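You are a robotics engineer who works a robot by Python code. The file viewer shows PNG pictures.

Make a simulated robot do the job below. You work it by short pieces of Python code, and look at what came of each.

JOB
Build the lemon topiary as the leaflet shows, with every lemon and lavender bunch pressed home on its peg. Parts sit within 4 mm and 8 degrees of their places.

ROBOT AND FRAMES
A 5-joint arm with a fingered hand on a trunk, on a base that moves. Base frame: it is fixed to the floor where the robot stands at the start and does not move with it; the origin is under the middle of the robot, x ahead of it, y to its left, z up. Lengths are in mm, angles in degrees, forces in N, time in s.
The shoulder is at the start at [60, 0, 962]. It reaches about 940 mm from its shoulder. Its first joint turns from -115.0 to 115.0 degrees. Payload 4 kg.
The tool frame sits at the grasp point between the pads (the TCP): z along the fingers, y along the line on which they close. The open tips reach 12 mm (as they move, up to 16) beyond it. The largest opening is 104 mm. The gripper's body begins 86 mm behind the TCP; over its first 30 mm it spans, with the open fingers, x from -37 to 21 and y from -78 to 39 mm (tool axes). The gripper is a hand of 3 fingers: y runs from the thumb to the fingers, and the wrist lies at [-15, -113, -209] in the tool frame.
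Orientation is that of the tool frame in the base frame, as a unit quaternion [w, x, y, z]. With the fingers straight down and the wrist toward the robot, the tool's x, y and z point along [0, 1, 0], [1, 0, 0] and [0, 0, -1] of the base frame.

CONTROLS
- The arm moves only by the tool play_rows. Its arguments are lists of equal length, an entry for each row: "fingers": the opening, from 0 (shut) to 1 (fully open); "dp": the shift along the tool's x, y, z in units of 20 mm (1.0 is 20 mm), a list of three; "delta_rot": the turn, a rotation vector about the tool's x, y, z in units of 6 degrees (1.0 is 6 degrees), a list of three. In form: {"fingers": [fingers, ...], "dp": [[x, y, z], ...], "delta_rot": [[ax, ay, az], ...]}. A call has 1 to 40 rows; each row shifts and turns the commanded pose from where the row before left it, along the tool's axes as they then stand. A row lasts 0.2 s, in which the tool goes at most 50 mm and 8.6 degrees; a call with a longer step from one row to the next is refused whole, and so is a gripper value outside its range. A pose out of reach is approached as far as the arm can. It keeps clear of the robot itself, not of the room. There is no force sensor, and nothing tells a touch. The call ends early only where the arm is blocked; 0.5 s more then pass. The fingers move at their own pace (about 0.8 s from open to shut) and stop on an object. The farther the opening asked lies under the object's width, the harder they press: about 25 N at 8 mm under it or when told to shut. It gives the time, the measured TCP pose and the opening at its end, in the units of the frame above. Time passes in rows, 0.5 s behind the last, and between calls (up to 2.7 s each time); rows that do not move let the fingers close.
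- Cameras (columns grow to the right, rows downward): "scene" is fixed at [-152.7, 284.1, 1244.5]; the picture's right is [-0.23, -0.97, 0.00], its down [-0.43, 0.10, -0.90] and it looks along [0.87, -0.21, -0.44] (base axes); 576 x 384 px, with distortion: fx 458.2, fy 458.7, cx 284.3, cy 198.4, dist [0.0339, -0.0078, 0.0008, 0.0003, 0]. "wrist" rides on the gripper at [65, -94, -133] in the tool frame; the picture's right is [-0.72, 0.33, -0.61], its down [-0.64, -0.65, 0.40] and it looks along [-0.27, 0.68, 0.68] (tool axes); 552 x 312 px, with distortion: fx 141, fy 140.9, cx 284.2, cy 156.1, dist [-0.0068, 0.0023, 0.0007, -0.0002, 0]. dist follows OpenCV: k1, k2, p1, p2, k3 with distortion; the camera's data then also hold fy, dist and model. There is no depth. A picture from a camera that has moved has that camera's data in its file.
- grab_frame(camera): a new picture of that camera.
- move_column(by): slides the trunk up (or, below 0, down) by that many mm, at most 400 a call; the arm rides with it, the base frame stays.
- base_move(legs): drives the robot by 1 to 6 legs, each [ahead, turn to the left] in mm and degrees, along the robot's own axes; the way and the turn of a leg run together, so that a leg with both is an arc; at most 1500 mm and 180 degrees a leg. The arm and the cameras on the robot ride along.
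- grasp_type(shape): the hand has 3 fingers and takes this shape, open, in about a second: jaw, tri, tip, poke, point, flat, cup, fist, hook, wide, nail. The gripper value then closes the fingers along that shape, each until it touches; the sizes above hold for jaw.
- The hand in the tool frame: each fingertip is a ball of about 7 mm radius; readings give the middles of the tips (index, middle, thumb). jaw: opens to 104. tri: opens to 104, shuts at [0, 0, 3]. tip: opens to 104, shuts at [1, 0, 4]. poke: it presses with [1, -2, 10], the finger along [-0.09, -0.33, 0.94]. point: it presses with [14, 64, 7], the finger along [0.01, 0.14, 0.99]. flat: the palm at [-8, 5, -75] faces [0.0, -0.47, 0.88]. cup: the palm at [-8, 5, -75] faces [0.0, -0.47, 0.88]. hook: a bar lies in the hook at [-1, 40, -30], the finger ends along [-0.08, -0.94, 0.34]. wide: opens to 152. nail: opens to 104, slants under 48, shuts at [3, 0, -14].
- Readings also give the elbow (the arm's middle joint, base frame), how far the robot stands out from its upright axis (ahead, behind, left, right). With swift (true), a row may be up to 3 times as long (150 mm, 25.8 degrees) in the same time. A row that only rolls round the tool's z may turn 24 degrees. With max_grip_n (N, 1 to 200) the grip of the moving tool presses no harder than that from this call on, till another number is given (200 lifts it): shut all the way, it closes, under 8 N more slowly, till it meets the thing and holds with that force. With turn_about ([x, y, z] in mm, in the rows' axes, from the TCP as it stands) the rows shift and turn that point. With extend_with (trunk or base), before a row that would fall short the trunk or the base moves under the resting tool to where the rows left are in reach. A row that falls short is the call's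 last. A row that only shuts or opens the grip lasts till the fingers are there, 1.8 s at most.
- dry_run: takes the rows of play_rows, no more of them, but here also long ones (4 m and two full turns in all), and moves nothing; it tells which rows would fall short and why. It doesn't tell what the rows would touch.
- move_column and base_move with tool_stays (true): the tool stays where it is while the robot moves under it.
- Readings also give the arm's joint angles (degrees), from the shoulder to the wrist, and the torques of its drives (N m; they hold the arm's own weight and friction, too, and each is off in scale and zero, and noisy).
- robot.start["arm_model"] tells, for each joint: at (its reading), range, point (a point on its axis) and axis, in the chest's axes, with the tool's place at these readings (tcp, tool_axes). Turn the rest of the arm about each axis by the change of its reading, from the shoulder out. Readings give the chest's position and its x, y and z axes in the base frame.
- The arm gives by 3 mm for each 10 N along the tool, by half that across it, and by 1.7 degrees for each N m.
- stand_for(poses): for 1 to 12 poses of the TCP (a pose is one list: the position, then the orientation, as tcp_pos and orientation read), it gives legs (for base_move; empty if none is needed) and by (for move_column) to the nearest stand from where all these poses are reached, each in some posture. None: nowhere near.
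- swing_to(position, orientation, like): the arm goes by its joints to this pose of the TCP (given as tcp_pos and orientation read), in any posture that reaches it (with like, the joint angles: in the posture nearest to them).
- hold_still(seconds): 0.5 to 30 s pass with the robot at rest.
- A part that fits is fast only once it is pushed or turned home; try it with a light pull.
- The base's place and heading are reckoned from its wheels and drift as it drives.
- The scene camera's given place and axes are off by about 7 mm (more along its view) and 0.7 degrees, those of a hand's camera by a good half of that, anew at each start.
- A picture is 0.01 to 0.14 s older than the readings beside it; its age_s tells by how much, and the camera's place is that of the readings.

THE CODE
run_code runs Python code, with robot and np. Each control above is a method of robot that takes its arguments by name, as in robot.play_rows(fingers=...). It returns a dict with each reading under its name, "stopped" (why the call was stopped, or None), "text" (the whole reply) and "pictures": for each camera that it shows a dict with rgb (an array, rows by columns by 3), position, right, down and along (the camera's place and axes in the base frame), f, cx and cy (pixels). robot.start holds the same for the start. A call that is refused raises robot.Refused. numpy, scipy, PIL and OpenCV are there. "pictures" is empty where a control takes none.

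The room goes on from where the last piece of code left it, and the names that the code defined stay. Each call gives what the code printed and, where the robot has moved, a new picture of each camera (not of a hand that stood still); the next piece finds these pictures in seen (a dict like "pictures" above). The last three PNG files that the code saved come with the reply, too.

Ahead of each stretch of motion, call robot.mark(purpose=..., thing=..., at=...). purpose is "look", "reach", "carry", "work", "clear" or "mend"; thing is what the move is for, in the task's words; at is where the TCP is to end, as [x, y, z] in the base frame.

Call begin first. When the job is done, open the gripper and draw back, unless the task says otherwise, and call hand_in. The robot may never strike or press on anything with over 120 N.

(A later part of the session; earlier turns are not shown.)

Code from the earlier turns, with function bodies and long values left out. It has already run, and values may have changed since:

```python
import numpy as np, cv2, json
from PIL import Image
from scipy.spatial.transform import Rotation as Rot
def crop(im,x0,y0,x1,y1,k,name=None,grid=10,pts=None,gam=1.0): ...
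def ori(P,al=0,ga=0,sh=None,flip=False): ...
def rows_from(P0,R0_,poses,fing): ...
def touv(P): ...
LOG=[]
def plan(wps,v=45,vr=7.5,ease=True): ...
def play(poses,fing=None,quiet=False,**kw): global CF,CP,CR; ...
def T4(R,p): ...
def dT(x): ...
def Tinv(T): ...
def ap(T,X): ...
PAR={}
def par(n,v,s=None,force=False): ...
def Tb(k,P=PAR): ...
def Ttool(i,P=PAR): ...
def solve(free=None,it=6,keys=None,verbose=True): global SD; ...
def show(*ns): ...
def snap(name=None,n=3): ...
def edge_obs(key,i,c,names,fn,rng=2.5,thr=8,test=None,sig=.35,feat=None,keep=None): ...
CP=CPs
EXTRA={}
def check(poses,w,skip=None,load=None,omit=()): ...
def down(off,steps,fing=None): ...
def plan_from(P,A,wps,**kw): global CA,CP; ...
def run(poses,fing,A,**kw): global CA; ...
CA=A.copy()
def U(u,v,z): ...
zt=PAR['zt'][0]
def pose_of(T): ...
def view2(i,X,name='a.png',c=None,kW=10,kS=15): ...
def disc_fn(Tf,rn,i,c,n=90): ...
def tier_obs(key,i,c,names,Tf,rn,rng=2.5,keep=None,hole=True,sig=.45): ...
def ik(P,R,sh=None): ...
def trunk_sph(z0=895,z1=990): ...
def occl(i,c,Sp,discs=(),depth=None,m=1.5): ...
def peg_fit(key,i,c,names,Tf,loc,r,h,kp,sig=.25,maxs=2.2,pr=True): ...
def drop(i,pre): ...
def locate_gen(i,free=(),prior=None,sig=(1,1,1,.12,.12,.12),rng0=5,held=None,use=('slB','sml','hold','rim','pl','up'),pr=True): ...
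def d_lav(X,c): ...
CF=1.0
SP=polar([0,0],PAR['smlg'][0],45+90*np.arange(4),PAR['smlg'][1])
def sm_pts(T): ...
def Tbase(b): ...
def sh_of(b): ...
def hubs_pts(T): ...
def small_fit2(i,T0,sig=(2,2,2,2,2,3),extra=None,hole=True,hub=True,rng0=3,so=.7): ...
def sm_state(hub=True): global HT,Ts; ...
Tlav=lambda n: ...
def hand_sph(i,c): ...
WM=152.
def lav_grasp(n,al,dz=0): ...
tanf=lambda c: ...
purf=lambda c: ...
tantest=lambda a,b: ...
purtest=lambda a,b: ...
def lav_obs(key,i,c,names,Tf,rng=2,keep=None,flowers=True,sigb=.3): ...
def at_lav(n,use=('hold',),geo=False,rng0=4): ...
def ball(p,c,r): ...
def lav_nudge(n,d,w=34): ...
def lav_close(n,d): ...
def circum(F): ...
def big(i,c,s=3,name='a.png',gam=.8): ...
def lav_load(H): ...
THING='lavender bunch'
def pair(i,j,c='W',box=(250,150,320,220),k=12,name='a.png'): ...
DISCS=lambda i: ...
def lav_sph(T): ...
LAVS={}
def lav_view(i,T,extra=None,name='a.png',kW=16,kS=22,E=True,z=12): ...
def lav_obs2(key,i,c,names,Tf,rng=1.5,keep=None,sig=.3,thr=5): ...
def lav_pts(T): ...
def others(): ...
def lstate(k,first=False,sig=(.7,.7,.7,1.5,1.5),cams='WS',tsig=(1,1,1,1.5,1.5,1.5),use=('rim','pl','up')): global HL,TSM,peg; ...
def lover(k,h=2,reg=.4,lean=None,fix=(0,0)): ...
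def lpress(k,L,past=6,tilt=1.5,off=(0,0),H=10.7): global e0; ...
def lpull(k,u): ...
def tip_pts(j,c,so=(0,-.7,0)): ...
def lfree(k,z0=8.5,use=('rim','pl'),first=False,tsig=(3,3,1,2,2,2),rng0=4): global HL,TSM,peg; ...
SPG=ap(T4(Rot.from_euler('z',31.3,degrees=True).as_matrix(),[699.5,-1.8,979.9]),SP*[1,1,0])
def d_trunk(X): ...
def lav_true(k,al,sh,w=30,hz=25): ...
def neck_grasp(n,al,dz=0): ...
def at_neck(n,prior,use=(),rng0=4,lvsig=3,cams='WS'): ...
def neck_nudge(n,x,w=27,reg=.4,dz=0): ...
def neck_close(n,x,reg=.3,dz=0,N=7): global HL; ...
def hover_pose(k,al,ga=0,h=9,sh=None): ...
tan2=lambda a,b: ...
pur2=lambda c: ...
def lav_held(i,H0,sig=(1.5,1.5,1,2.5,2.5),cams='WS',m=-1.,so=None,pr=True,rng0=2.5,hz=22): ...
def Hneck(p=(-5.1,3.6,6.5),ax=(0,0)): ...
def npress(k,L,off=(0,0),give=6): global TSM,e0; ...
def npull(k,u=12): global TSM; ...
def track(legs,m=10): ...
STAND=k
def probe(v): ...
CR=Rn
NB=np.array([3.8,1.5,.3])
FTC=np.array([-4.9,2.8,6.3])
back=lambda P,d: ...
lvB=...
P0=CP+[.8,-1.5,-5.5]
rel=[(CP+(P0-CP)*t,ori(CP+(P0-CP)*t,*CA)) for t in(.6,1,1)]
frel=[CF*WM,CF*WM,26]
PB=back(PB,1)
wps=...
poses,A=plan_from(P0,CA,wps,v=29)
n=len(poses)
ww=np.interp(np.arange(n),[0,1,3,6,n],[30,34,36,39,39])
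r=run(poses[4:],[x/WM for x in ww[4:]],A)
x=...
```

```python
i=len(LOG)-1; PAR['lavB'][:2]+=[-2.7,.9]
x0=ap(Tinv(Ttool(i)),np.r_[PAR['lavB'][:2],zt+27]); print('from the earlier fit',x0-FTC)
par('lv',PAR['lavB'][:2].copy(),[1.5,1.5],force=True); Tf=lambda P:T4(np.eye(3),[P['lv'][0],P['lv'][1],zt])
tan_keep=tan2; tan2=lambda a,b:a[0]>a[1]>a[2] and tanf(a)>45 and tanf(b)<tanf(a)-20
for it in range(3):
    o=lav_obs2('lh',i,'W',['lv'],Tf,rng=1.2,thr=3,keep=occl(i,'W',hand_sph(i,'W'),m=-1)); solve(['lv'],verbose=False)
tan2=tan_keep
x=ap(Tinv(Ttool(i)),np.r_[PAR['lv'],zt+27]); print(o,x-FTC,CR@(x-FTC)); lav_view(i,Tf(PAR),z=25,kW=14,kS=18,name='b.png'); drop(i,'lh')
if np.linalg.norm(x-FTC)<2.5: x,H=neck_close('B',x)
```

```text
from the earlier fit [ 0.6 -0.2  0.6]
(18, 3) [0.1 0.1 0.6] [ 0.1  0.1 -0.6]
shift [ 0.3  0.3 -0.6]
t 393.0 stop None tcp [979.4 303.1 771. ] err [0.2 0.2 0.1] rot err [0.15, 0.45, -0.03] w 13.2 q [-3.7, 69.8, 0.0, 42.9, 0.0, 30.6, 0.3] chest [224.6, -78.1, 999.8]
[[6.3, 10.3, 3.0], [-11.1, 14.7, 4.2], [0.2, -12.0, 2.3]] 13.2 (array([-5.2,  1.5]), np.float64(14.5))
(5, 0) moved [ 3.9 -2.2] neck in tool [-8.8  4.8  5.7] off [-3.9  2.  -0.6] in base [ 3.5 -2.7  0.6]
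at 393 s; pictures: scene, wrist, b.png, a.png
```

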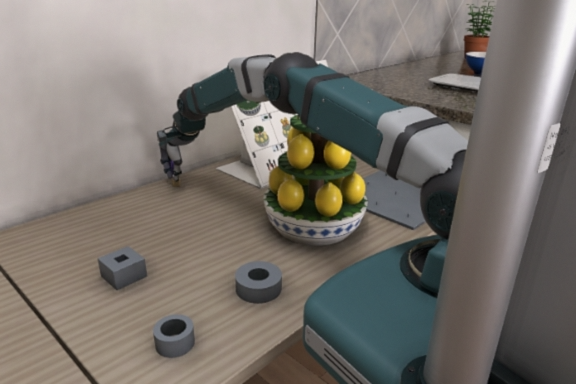

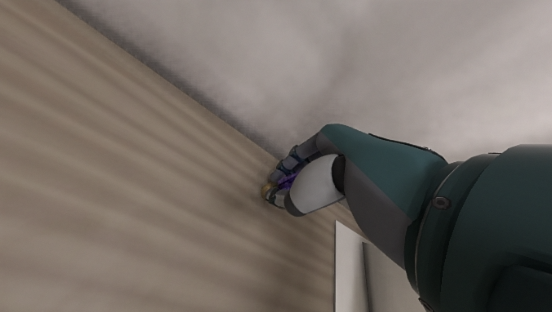

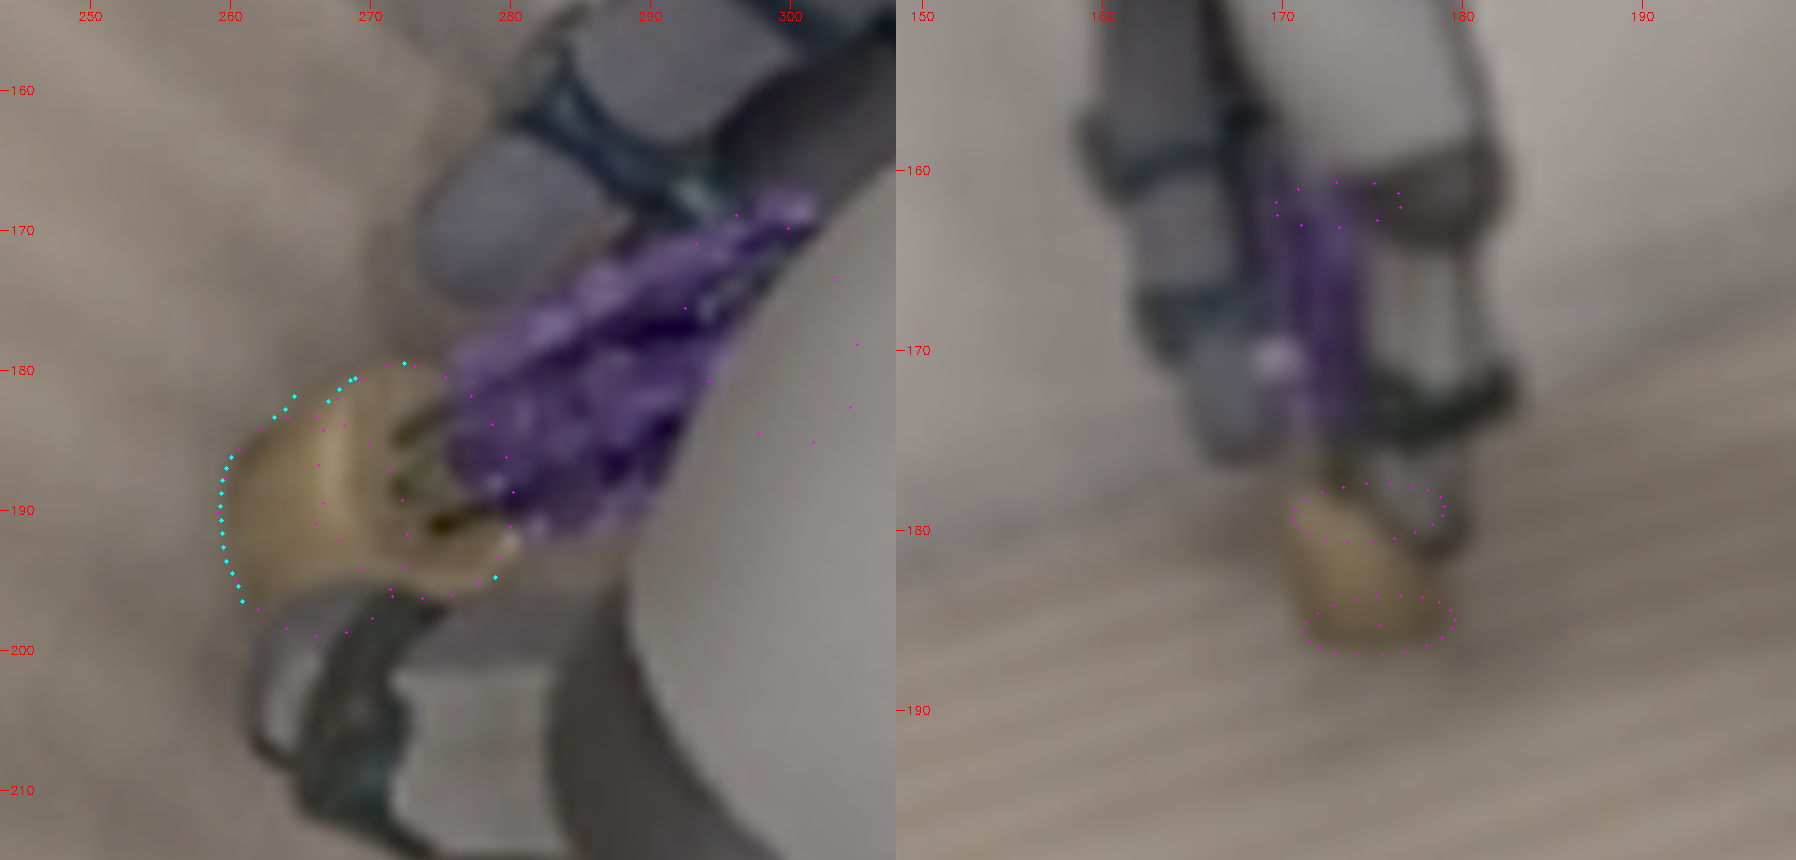

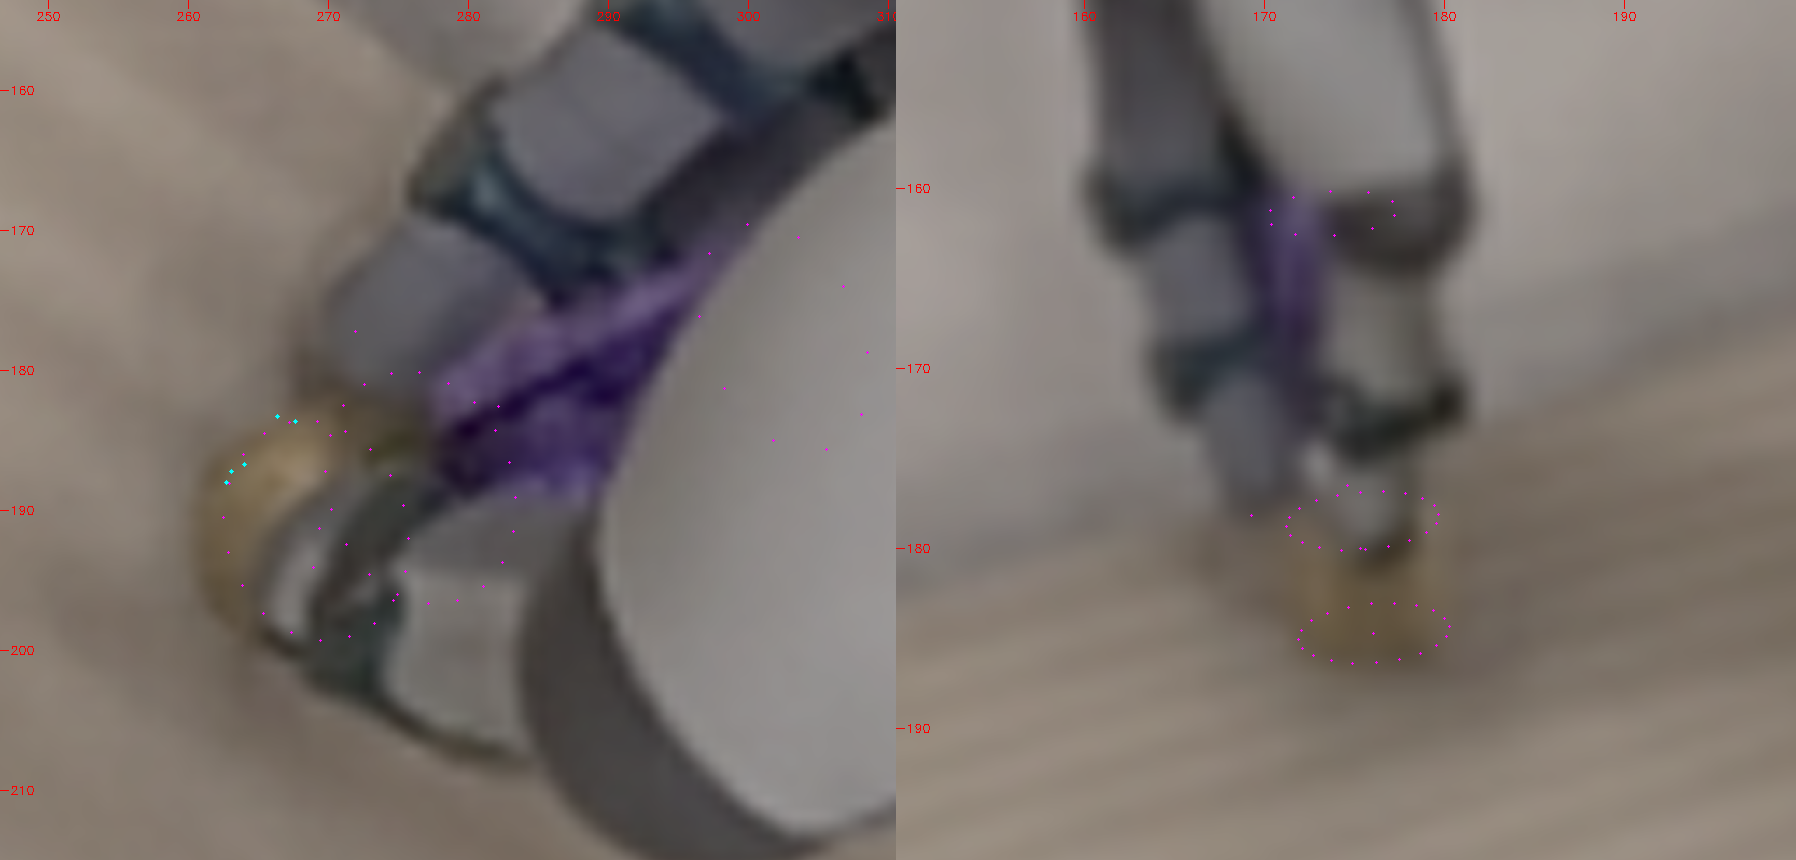

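```python
EXTRA.pop('lavB',None); HL=Hneck((-7,1.8,6.3))
w=hover_pose(0,0,h=11)
robot.mark(purpose='carry',thing=THING,at=(w[0]-[0,0,21.7]).round(1).tolist())
P0=CP.copy(); poses=[(back(P0,b_)+[0,0,d],ori(back(P0,b_)+[0,0,d],*CA)) for d,b_ in((3,0),(8,.5),(12,1))]
r=play(poses,CF); print(r['fingertips'],circum(np.array(r['fingertips']))); snap('lavender B lifted')
o=[crop(LOG[j]['W'],250,160,310,210,10,gam=.7) for j in (174,-2,-1)]; o2=[crop(LOG[j]['W'],250,160,310,210,10,gam=.7) for j in (165,175,178)]
Image.fromarray(np.vstack([np.hstack(o),np.hstack(o2)])).save('b.png')
```

```text
t 394.1 stop None tcp [978.5 302.1 782.4] err [ 0.1 -0.4 -0.5] rot err [0.15, 0.45, -0.03] w 9.9 q [-3.7, 68.1, 0.0, 44.0, 0.0, 31.1, 0.3] chest [224.7, -78.1, 999.8]
[[5.9, 8.9, 3.4], [-11.5, 12.8, 4.5], [0.5, -10.6, 2.3]] (array([-4.9,  1.4]), np.float64(13.2))
at 394 s; pictures: scene, wrist, b.png
```

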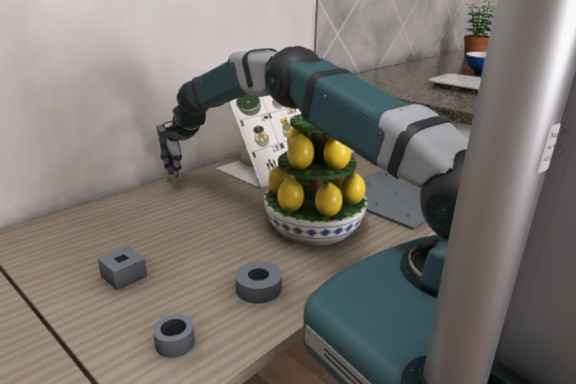

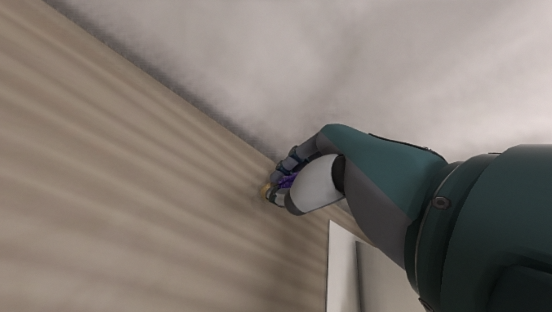

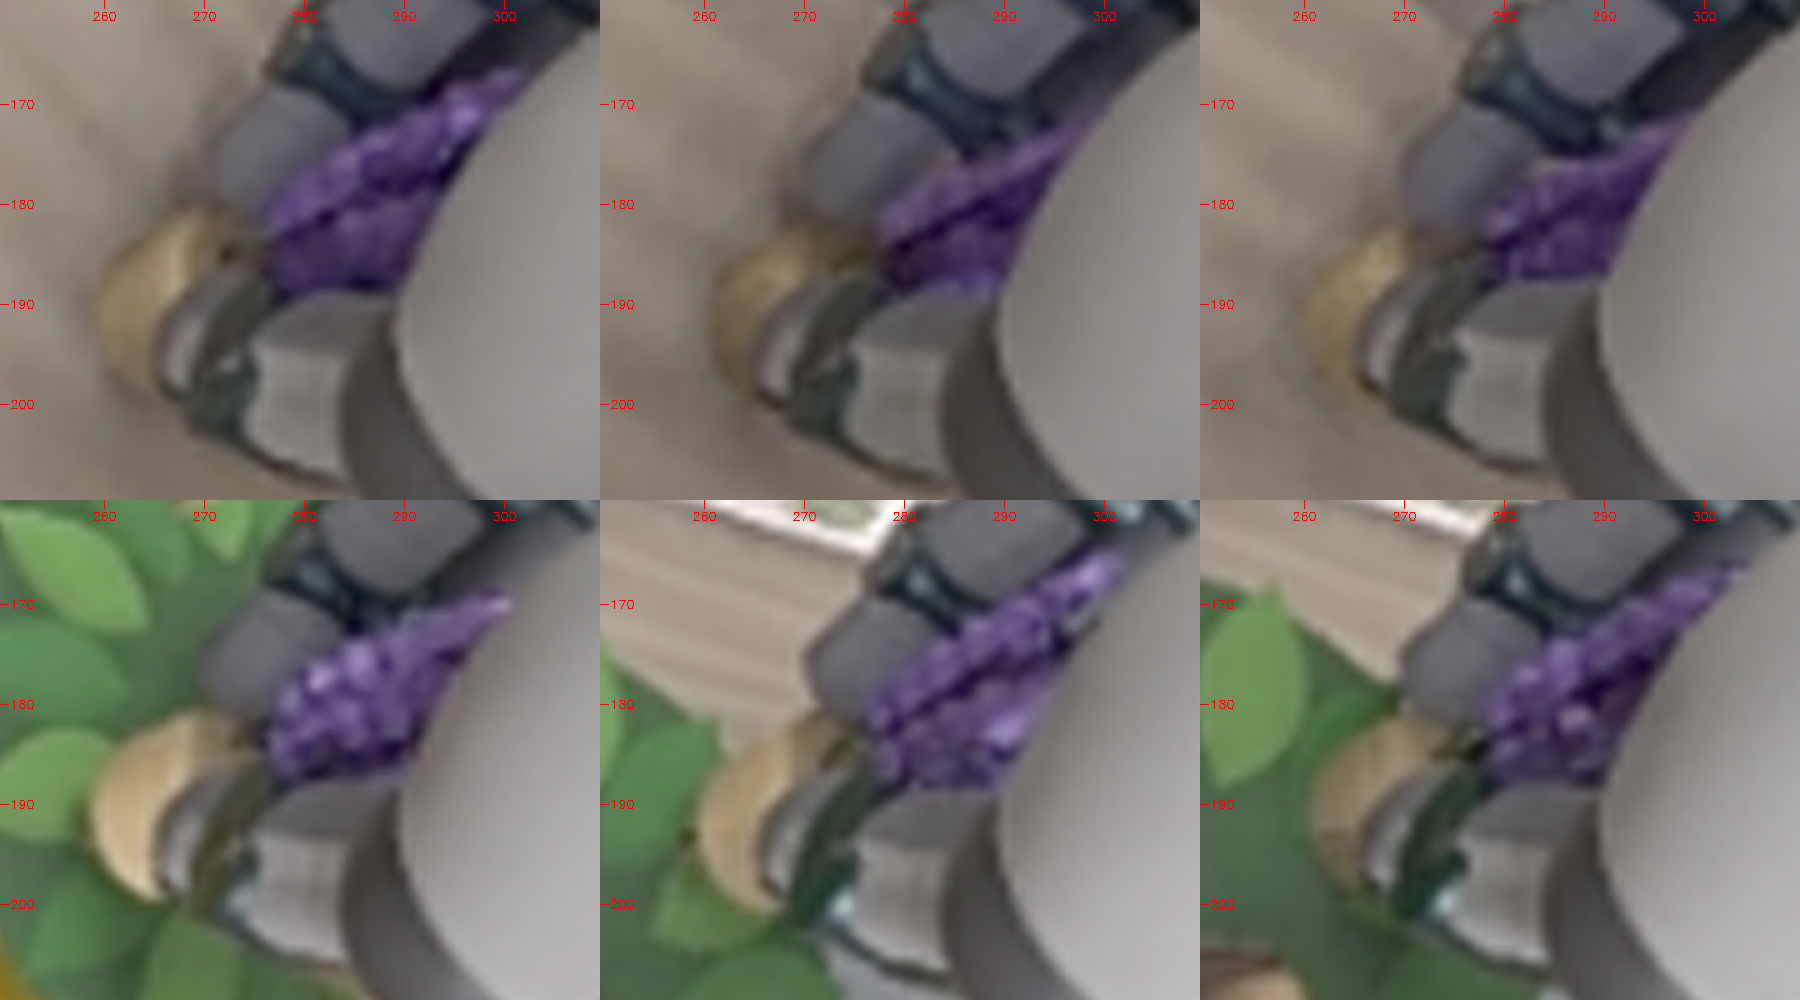

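```python
HL=Hneck((-7,2.,6.5),(-2,0)); NSK=np.array([4.8,1.5,0.])
w=hover_pose(0,0,h=10); print(w,touv(ap(Tb(STAND),w[0])[:2]))
wps=[(back(CP,8)+[0,0,55],*CA),(U(850,-285,960),0,0),(U(690,-335,1060),0,0),(back(w[0],-8)+[0,0,26],0,0),w]
poses,A=plan(wps,v=30); n=len(poses); c=check(poses,11,load=lav_load(HL)); print(n,c)
for j in range(1,n): print(j,touv(ap(Tb(STAND),poses[j][0])[:2]).round(),poses[j][0][2].round(),check(poses[j-1:j+1],11,load=lav_load(HL)),ik(*poses[j])['q2'])
t=robot.dry_run(**rows_from(CP,CR,poses,[CF]*n))['text']; print(t[:100])
if t.startswith('every row') and min(v for k_,v in c.items() if 'table' not in k_)>6:
    r=run(poses,CF,A); print(r['fingertips'],circum(np.array(r['fingertips']))); base=np.array(r['joint torques']); snap('lavender B over peg')
    TSM=T4(Rot.from_euler('z',30.5,degrees=True).as_matrix(),[699.5,-1.,979.9])
    L=lstate(0,first=True,sig=(1.5,1.5,1.5,4,4),tsig=(2,2,1,1.5,1.5,2))
    Image.open('a.png').save('b.png')
    i=len(LOG)-1; view2(i,np.vstack([sm_pts(TSM),lav_pts(Ttool(i)@HL)]),c=ap(TSM,[0,0,20]),kW=7,kS=10)
```

```text
(array([ 707.2,   48.6, 1034.1]), 0, 0) [ 620.2 -339.2]
19 {'trunk': 32, '*trunk': 15, 'table': 48, '*table': 19, 'wall': 18, '*wall': 52, '*upper': 42, '*sl2': 54, 'top': 42, '*top': 14, 'on2': 57, '*on2': 55, 'on1': 17, '*on1': 33, 'on3': 25, '*on3': 31}
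1 [ 980. -272.] 827.0 {'table': 48, '*table': 19, 'wall': 18, '*wall': 52} 63
2 [ 971. -272.] 855.0 {'*table': 49, 'wall': 22, '*wall': 56} 59
3 [ 954. -273.] 879.0 {'wall': 32} 53
4 [ 933. -274.] 899.0 {'wall': 49} 47
5 [ 909. -276.] 917.0 {} 42
6 [ 885. -279.] 934.0 {} 36
7 [ 862. -283.] 951.0 {} 31
8 [ 839. -288.] 969.0 {} 27
9 [ 817. -294.] 988.0 {} 22
10 [ 795. -301.] 1007.0 {} 18
11 [ 773. -309.] 1025.0 {} 14
12 [ 750. -318.] 1041.0 {} 10
13 [ 724. -326.] 1053.0 {} 6
14 [ 697. -334.] 1060.0 {} 2
15 [ 667. -339.] 1060.0 {'*top': 44, 'on3': 53, '*on3': 48} -3
16 [ 638. -342.] 1060.0 {'trunk': 54, '*trunk': 39, '*top': 40, 'on1': 39, '*on1': 51, 'on3': 32, '*on3': 31} -7
17 [ 621. -340.] 1043.0 {'trunk': 37, '*trunk': 19, '*upper': 50, 'top': 51, '*top': 22, 'on2': 58, '*on2': 56, 'on1': 19, '*on1': 34, 'on3': 25, '*on3': 31} -9
18 [ 620. -339.] 1034.0 {'trunk': 32, '*trunk': 15, '*upper': 42, '*sl2': 54, 'top': 42, '*top': 14, 'on2': 57, '*on2': 55, 'on1': 17, '*on1': 33, 'on3': 25, '*on3': 31} -9
every row is in reach
fingertips at the last pose, as now bent (base frame): [[715.0, 57.0, 1032.0],
t 398.4 stop None tcp [ 707.8   48.7 1034.1] err [0.6 0.1 0. ] rot err [0.04, 0.41, 0.16] w 10.0 q [10.5, -9.0, 0.0, 120.8, 0.0, 31.4, 0.1] chest [224.5, -78.2, 999.8]
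[[6.7, 9.9, 3.2], [-10.6, 13.5, 4.2], [0.5, -12.4, 2.1]] (array([-4.2,  0.9]), np.float64(14.1))
{'rim': 57, 'pl': [0, 32, 0, 22, 29, 0], 'up': [28, 12, 0, 36]} n185 [4.21, 3.33, 1.41, 0.41, -0.31, 0.0] +- [0.4, 0.33, 0.48, 0.09, 0.11, 0.11]
(47, 0) 58 0 [] [-0.  -1.   0.3] ts185 [-0.68, -0.76, -0.37, 0.07, -0.16, 2.56] +- [0.14, 0.29, 0.48, 0.24, 0.18, 1.43]
[(20, 0, 5), (29, 5, 6)] [-0.  -1.3  0.5] lh185 [-0.05, 1.17, 1.55, 3.79, -0.92, 0.0] +- [0.42, 0.57, 0.48, 1.59, 1.22, 0.01]
neck in tool [-7.2  1.2  5. ] axis [-2.9  3.8] tips (array([-4.2,  0.9]), np.float64(14.1))
HOLE - PEG [ 1.6 -0.9 10.6] in tier [ 0.9 -1.6 10.6] lean [ 5.  -1.8] tier {'top': array([699.3,  -2. , 979.5]), 'lean': array([-0.1, -0.1]), 'yaw': 33.1} peg [708.   39.3 990.4] F [0. 0. 0.]
at 398 s; pictures: scene, wrist, b.png, a.png
```

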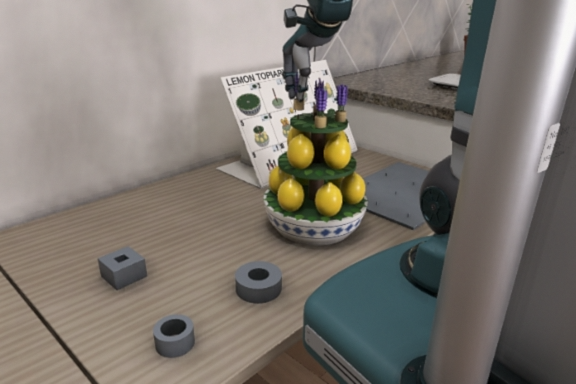

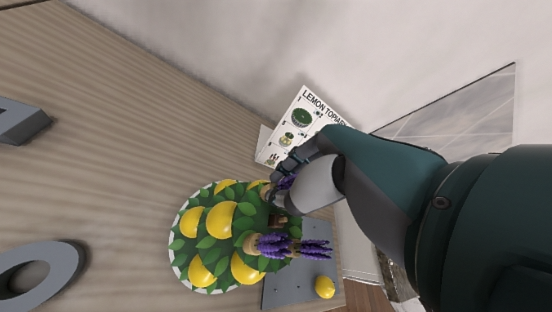

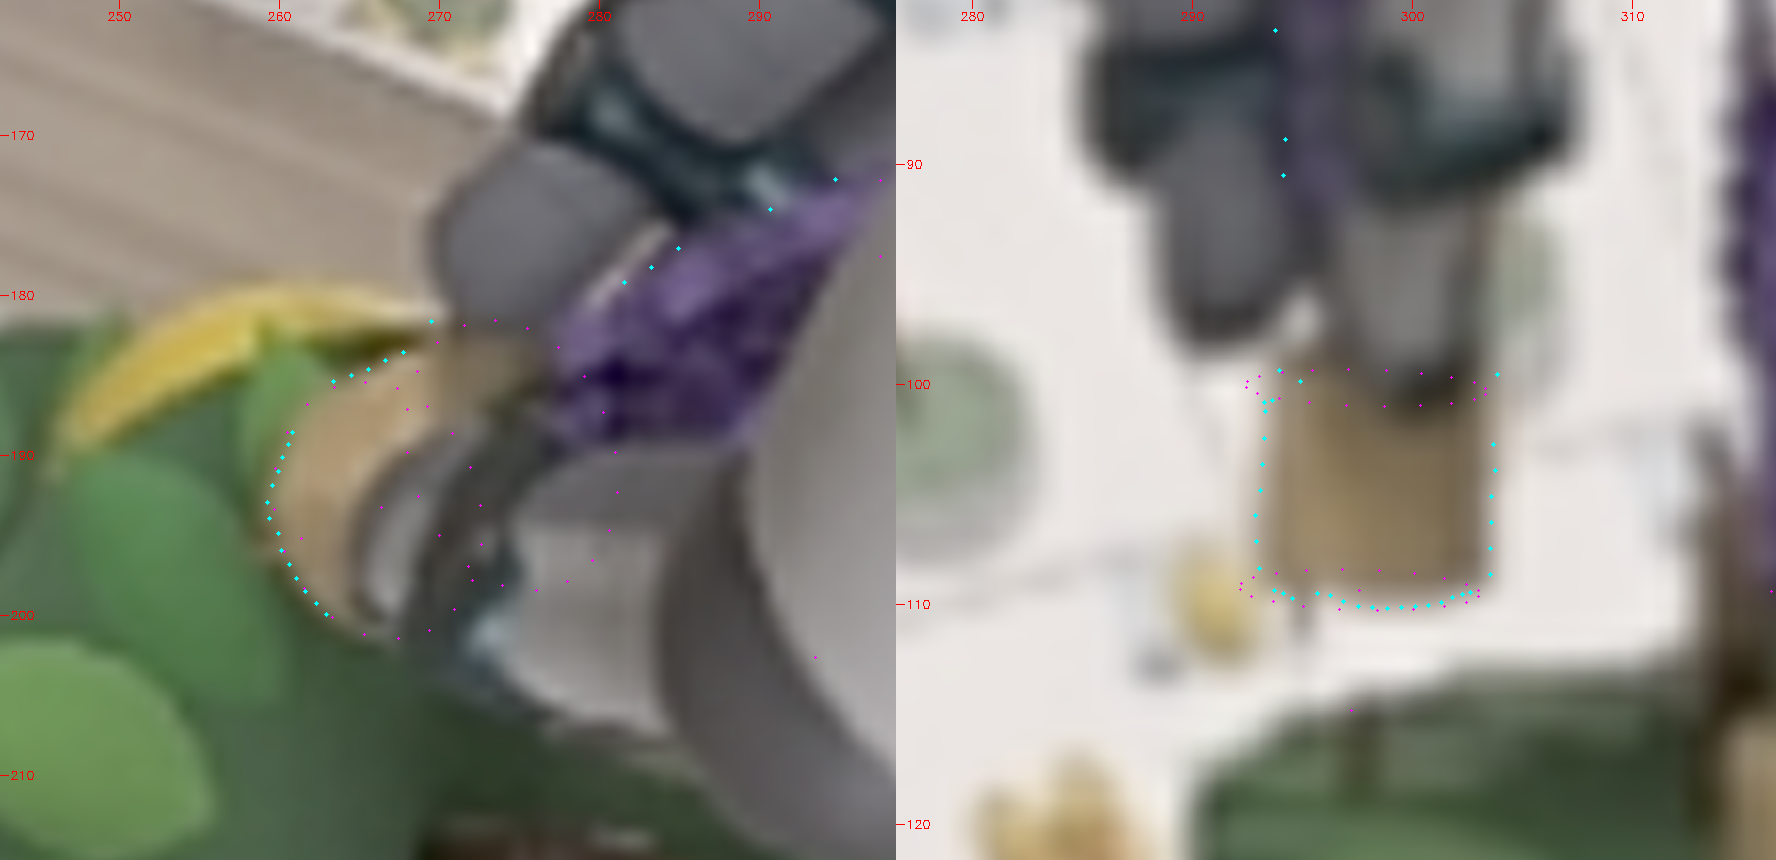

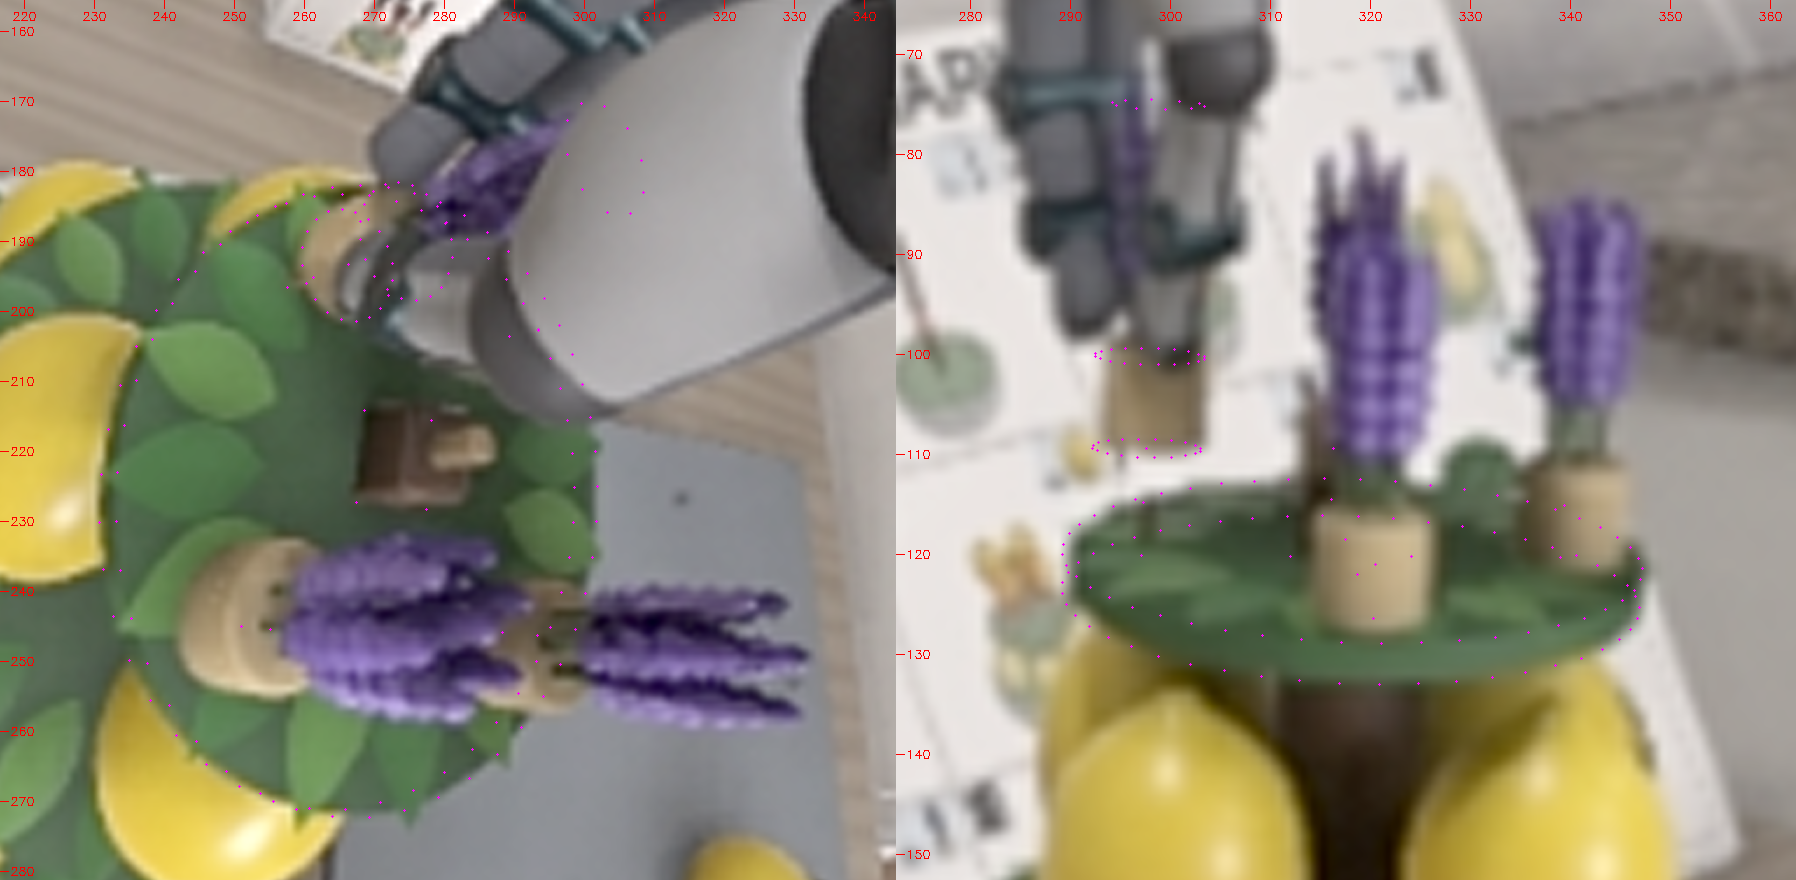

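```python
def small_fit2(i,T0,sig=(2,2,2,2,2,3),extra=None,hole=True,hub=True,rng0=3,so=.7):
    i=i%len(LOG); n='ts%d'%i; par(n,np.zeros(6),sig,force=True); par('so',[0,-1.,.2],[so]*3,force=True); Tf=lambda P:T0@dT(P[n]); TfS=lambda P:T4(np.eye(3),P['so'])@Tf(P)
    Tf0=lambda P:T0@dT(P[n]*[1,1,1,1,1,0]); Tf0S=lambda P:T4(np.eye(3),P['so'])@Tf0(P)
    K={c:np.vstack([hand_sph(i,c)]+([] if extra is None else [extra])) for c in 'WS'}
    for it in range(5):
        rg=(rng0,2.5,1.8,1.6,1.6)[it]
        a=tier_obs('ts',i,'W',[n],Tf0,'smlr',rng=rg,keep=occl(i,'W',K['W']),hole=False)
        b=edge_obs('tsr',i,'S',[n,'so'],disc_fn(Tf0S,'smlr',i,'S'),rng=min(rg,2),thr=8,test=lambda a,b:a[1]>a[0]+6 and (b[1]-b[0])<.45*(a[1]-a[0]),feat=None,sig=.4,keep=occl(i,'S',K['S']))
        pg=peg_fit('tsp',i,'W',[n],Tf,SP,2.2,PAR['smlg'][1],occl(i,'W',K['W'],m=1.),sig=.4) if it>=3 else None
        lv=[]
        if it>=2:
            for m in LAVS:
                for c,F in(('W',Tf),('S',TfS)):
                    Sp=np.vstack([hand_sph(i,c),trunk_sph()]+[lav_sph(Tf(PAR)@T4(np.eye(3),SP[q]*[1,1,0])) for q in range(4) if q!=m])
                    lv.append(lav_obs2('tsl%d'%m,i,c,[n]+(['so'] if c=='S' else []),lambda P,F=F,m=m:F(P)@T4(np.eye(3),SP[m]*[1,1,0]+[0,0,.3]),rng=1.6 if it==2 else 1.2,keep=occl(i,c,Sp,m=1),sig=.6))
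        solve([n,'so'],verbose=False)
    print(a,b,pg,lv,PAR['so'],end=' '); show(n); drop(i,'ts'); return Tf(PAR)
Tg0=T4(Rot.from_euler('z',31.,degrees=True).as_matrix(),[699.4,-1.8,979.7])
j=180; print(LOG[j]['name']); locate_gen(j,prior=np.r_[NSK,.3,-.4,0],sig=(2,2,2,.2,.2,.2),use=('rim','pl','up'),held=lambda i:np.vstack(others()))
T180=small_fit2(j,Tg0,sig=(2,2,1,1.5,1.5,2),extra=np.vstack([trunk_sph()]+others())); print(pose_of(T180),ap(T180,SP[0]))
i=len(LOG)-1
TSM=small_fit2(i,Tg0,sig=(2,2,1,1.5,1.5,2),extra=np.vstack([lav_sph(Ttool(i)@HL),trunk_sph()]+others())); peg=ap(TSM,SP[0]); print(pose_of(TSM),peg)
HL=lav_held(i,HL,sig=(1,1,1,2,2),m=-2); T=Ttool(i)@HL; print(T[:3,3]-peg,np.degrees(T[:2,2]))
view2(i,np.vstack([sm_pts(TSM),lav_pts(T)]+[lav_pts(TSM@T4(np.eye(3),SP[m]*[1,1,0])) for m in LAVS]),c=ap(TSM,[0,0,20]),kW=7,kS=10)
```

```text
three bunches on
{'rim': 52, 'pl': [0, 28, 0, 22, 21, 0], 'up': [14, 16, 0, 30]} n180 [3.56, 3.61, 0.17, 0.41, -0.35, -0.05] +- [0.47, 0.37, 0.56, 0.08, 0.1, 0.11]
(53, 0) 66 [(0, 7, [0.4, -0.3])] [(15, 2), (22, 7), (25, 2), (31, 8), (24, 2), (4, 2)] [ 0.2 -1.4  0.6] ts180 [0.01, -0.09, -0.5, -0.06, 0.05, -0.79] +- [0.08, 0.12, 0.31, 0.19, 0.14, 0.16]
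{'top': array([699.4,  -1.9, 979.2]), 'lean': array([0. , 0.1]), 'yaw': 30.2} [710.2  38.9 989.9]
(48, 0) 58 [] [(5, 2), (17, 4), (31, 2), (31, 8), (0, 0), (0, 0)] [ 0.2 -1.1  0.5] ts185 [0.02, -0.63, -0.57, 0.16, 0.08, -0.72] +- [0.09, 0.2, 0.38, 0.21, 0.16, 0.21]
{'top': array([699.7,  -2.3, 979.1]), 'lean': array([ 0.2, -0.1]), 'yaw': 30.3} [710.5  38.5 989.9]
[(21, 2, 6), (28, 5, 6)] [ 0.1 -1.4  0.6] lh185 [0.16, 0.49, 0.1, -1.45, 0.43, 0.0] +- [0.35, 0.47, 0.4, 1.24, 0.99, 0.01]
neck in tool [-7.   0.6  4.8] axis [-2.5  2.3] tips (array([-4.2,  0.9]), np.float64(14.1))
[-0.8 -0.1 11.2] [ 3.5 -1.7]
at 398 s; pictures: a.png
```

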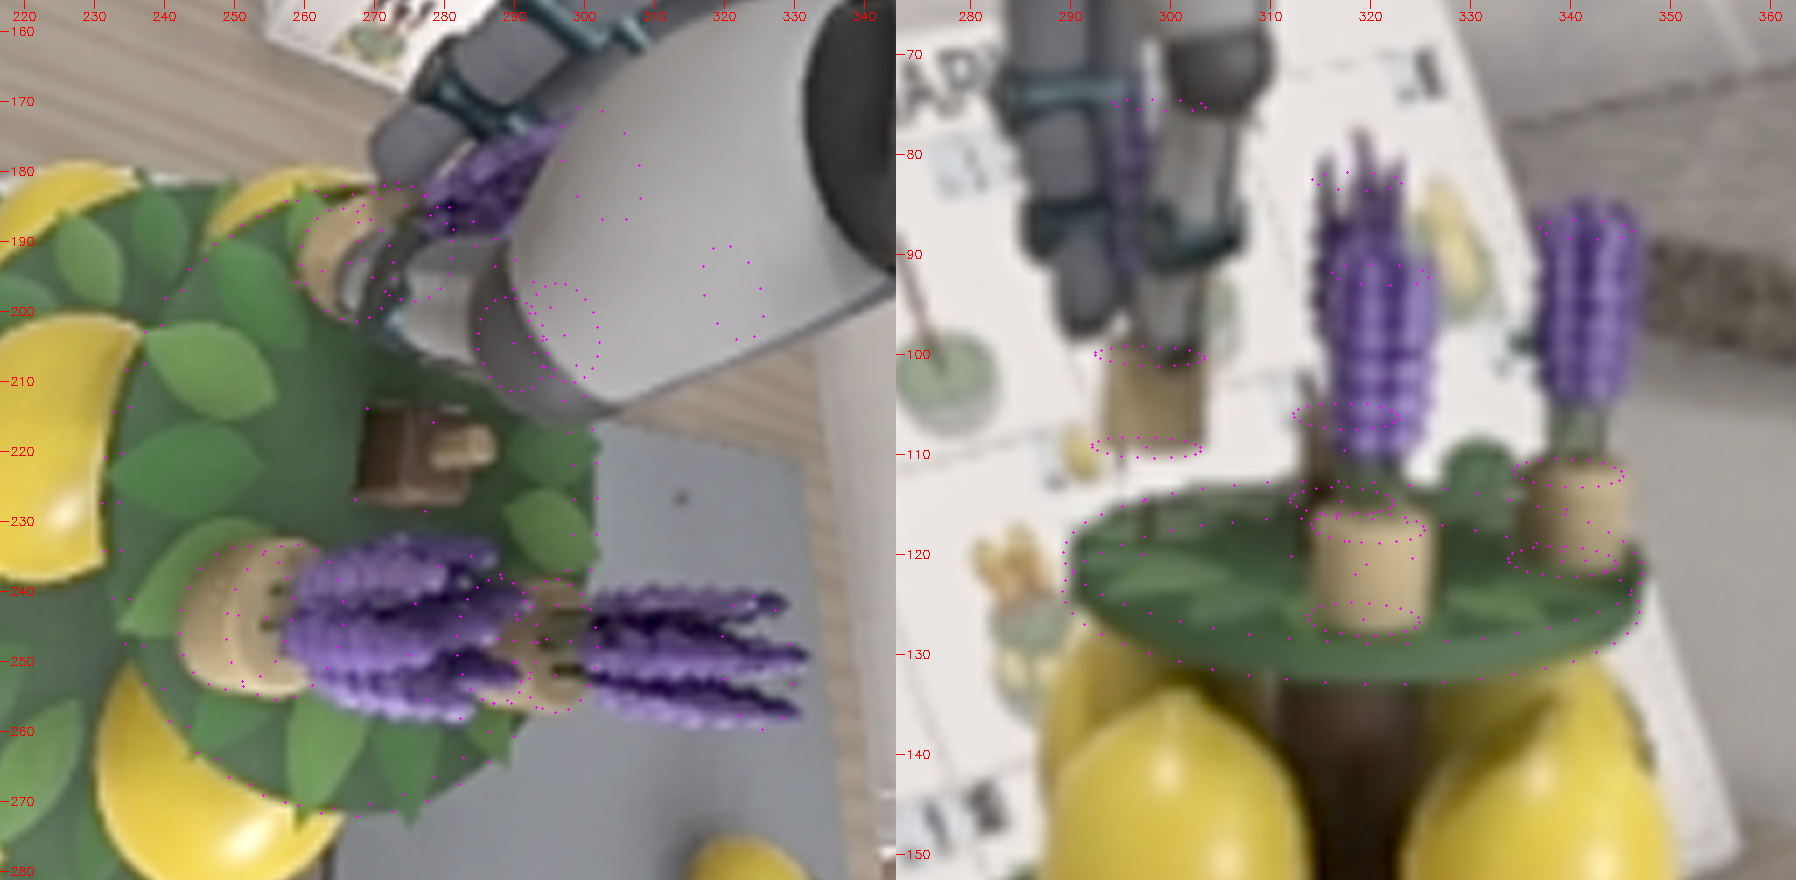

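```python
L=lover(0,h=2.5,reg=.3,fix=(0,.5))
d=(Ttool(len(LOG)-1)@HL)[:3,3]-peg
if np.linalg.norm(d[:2])<1.6:
    Image.open('a.png').save('b.png')
    down(-.6*d[:2],[1.5,L[2]+2,L[2]+5]); snap('entered'); L=lstate(0)
```

```text
shift [ 1.   0.6 -8.7] [0. 0.]
t 399.1 stop None tcp [ 708.3   50.5 1025.3] err [ 0.1  1.2 -0.1] rot err [0.04, 0.41, 0.1] w 9.6 q [10.3, -8.4, 0.0, 121.6, 0.0, 30.1, 0.2] chest [224.5, -78.2, 999.8]
{'rim': 58, 'pl': [0, 32, 0, 22, 29, 0], 'up': [28, 11, 0, 38]} n186 [3.41, 3.81, -0.1, 0.46, -0.36, 0.01] +- [0.24, 0.21, 0.4, 0.06, 0.06, 0.07]
(47, 0) 51 [] [(5, 3), (17, 4), (29, 2), (31, 8), (0, 0), (0, 0)] [ 0.1 -1.4  0.5] ts186 [0.19, 0.31, -0.07, 0.02, 0.17, 0.44] +- [0.09, 0.2, 0.37, 0.21, 0.19, 0.21]
[(21, 0, 6), (29, 5, 4)] [ 0.1 -1.5  0.6] lh186 [0.14, -0.18, 0.59, -0.31, -2.05, 0.0] +- [0.3, 0.37, 0.36, 1.02, 0.86, 0.01]
neck in tool [-7.1  0.7  4.2] axis [-4.5  2. ] tips (array([-4.9,  0.5]), np.float64(14.2))
HOLE - PEG [0.3 1.  5.1] in tier [0.7 0.7 5.1] lean [ 3.6 -3.7] tier {'top': array([699.8,  -2. , 979.1]), 'lean': array([ 0.3, -0. ]), 'yaw': 30.7} peg [710.2  38.9 989.7] F [ 0.  -0.6 -0.1]
t 400.2 stop None tcp [ 708.1   50.  1016.4] err [0.1 1.3 1.1] rot err [0.04, 0.41, 0.17] w 10.0 q [10.5, -7.9, 0.0, 122.9, 0.0, 28.3, 0.1] chest [224.6, -78.2, 999.8]
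{'rim': 56, 'pl': [0, 32, 0, 22, 30, 0], 'up': [29, 11, 0, 38]} n187 [3.43, 2.84, 1.48, 0.5, -0.39, 0.03] +- [0.23, 0.2, 0.38, 0.06, 0.06, 0.06]
(45, 0) 45 [] [(0, 2), (16, 4), (29, 3), (28, 8), (0, 0), (0, 0)] [ 0.2 -1.3  0.4] ts187 [0.07, -0.4, -0.11, 0.18, 0.05, 0.05] +- [0.1, 0.21, 0.38, 0.22, 0.27, 0.24]
[(16, 0, 5), (19, 4, 3)] [ 0.1 -1.3  0.3] lh187 [-0.01, -0.14, -0.28, -0.85, 0.49, -0.0] +- [0.32, 0.4, 0.36, 1.07, 0.94, 0.01]
neck in tool [-7.   0.8  4.5] axis [-4.1  1.2] tips (array([-4.8,  0.9]), np.float64(13.9))
HOLE - PEG [-0.1  0.6 -5.5] in tier [ 0.2  0.5 -5.5] lean [ 2.7 -3.4] tier {'top': array([700. ,  -2.3, 978.9]), 'lean': array([ 0.4, -0.2]), 'yaw': 30.8} peg [710.5  38.6 989.7] F [-0.3 -0.6  0.4]
at 400 s; pictures: scene, wrist, b.png, a.png
```

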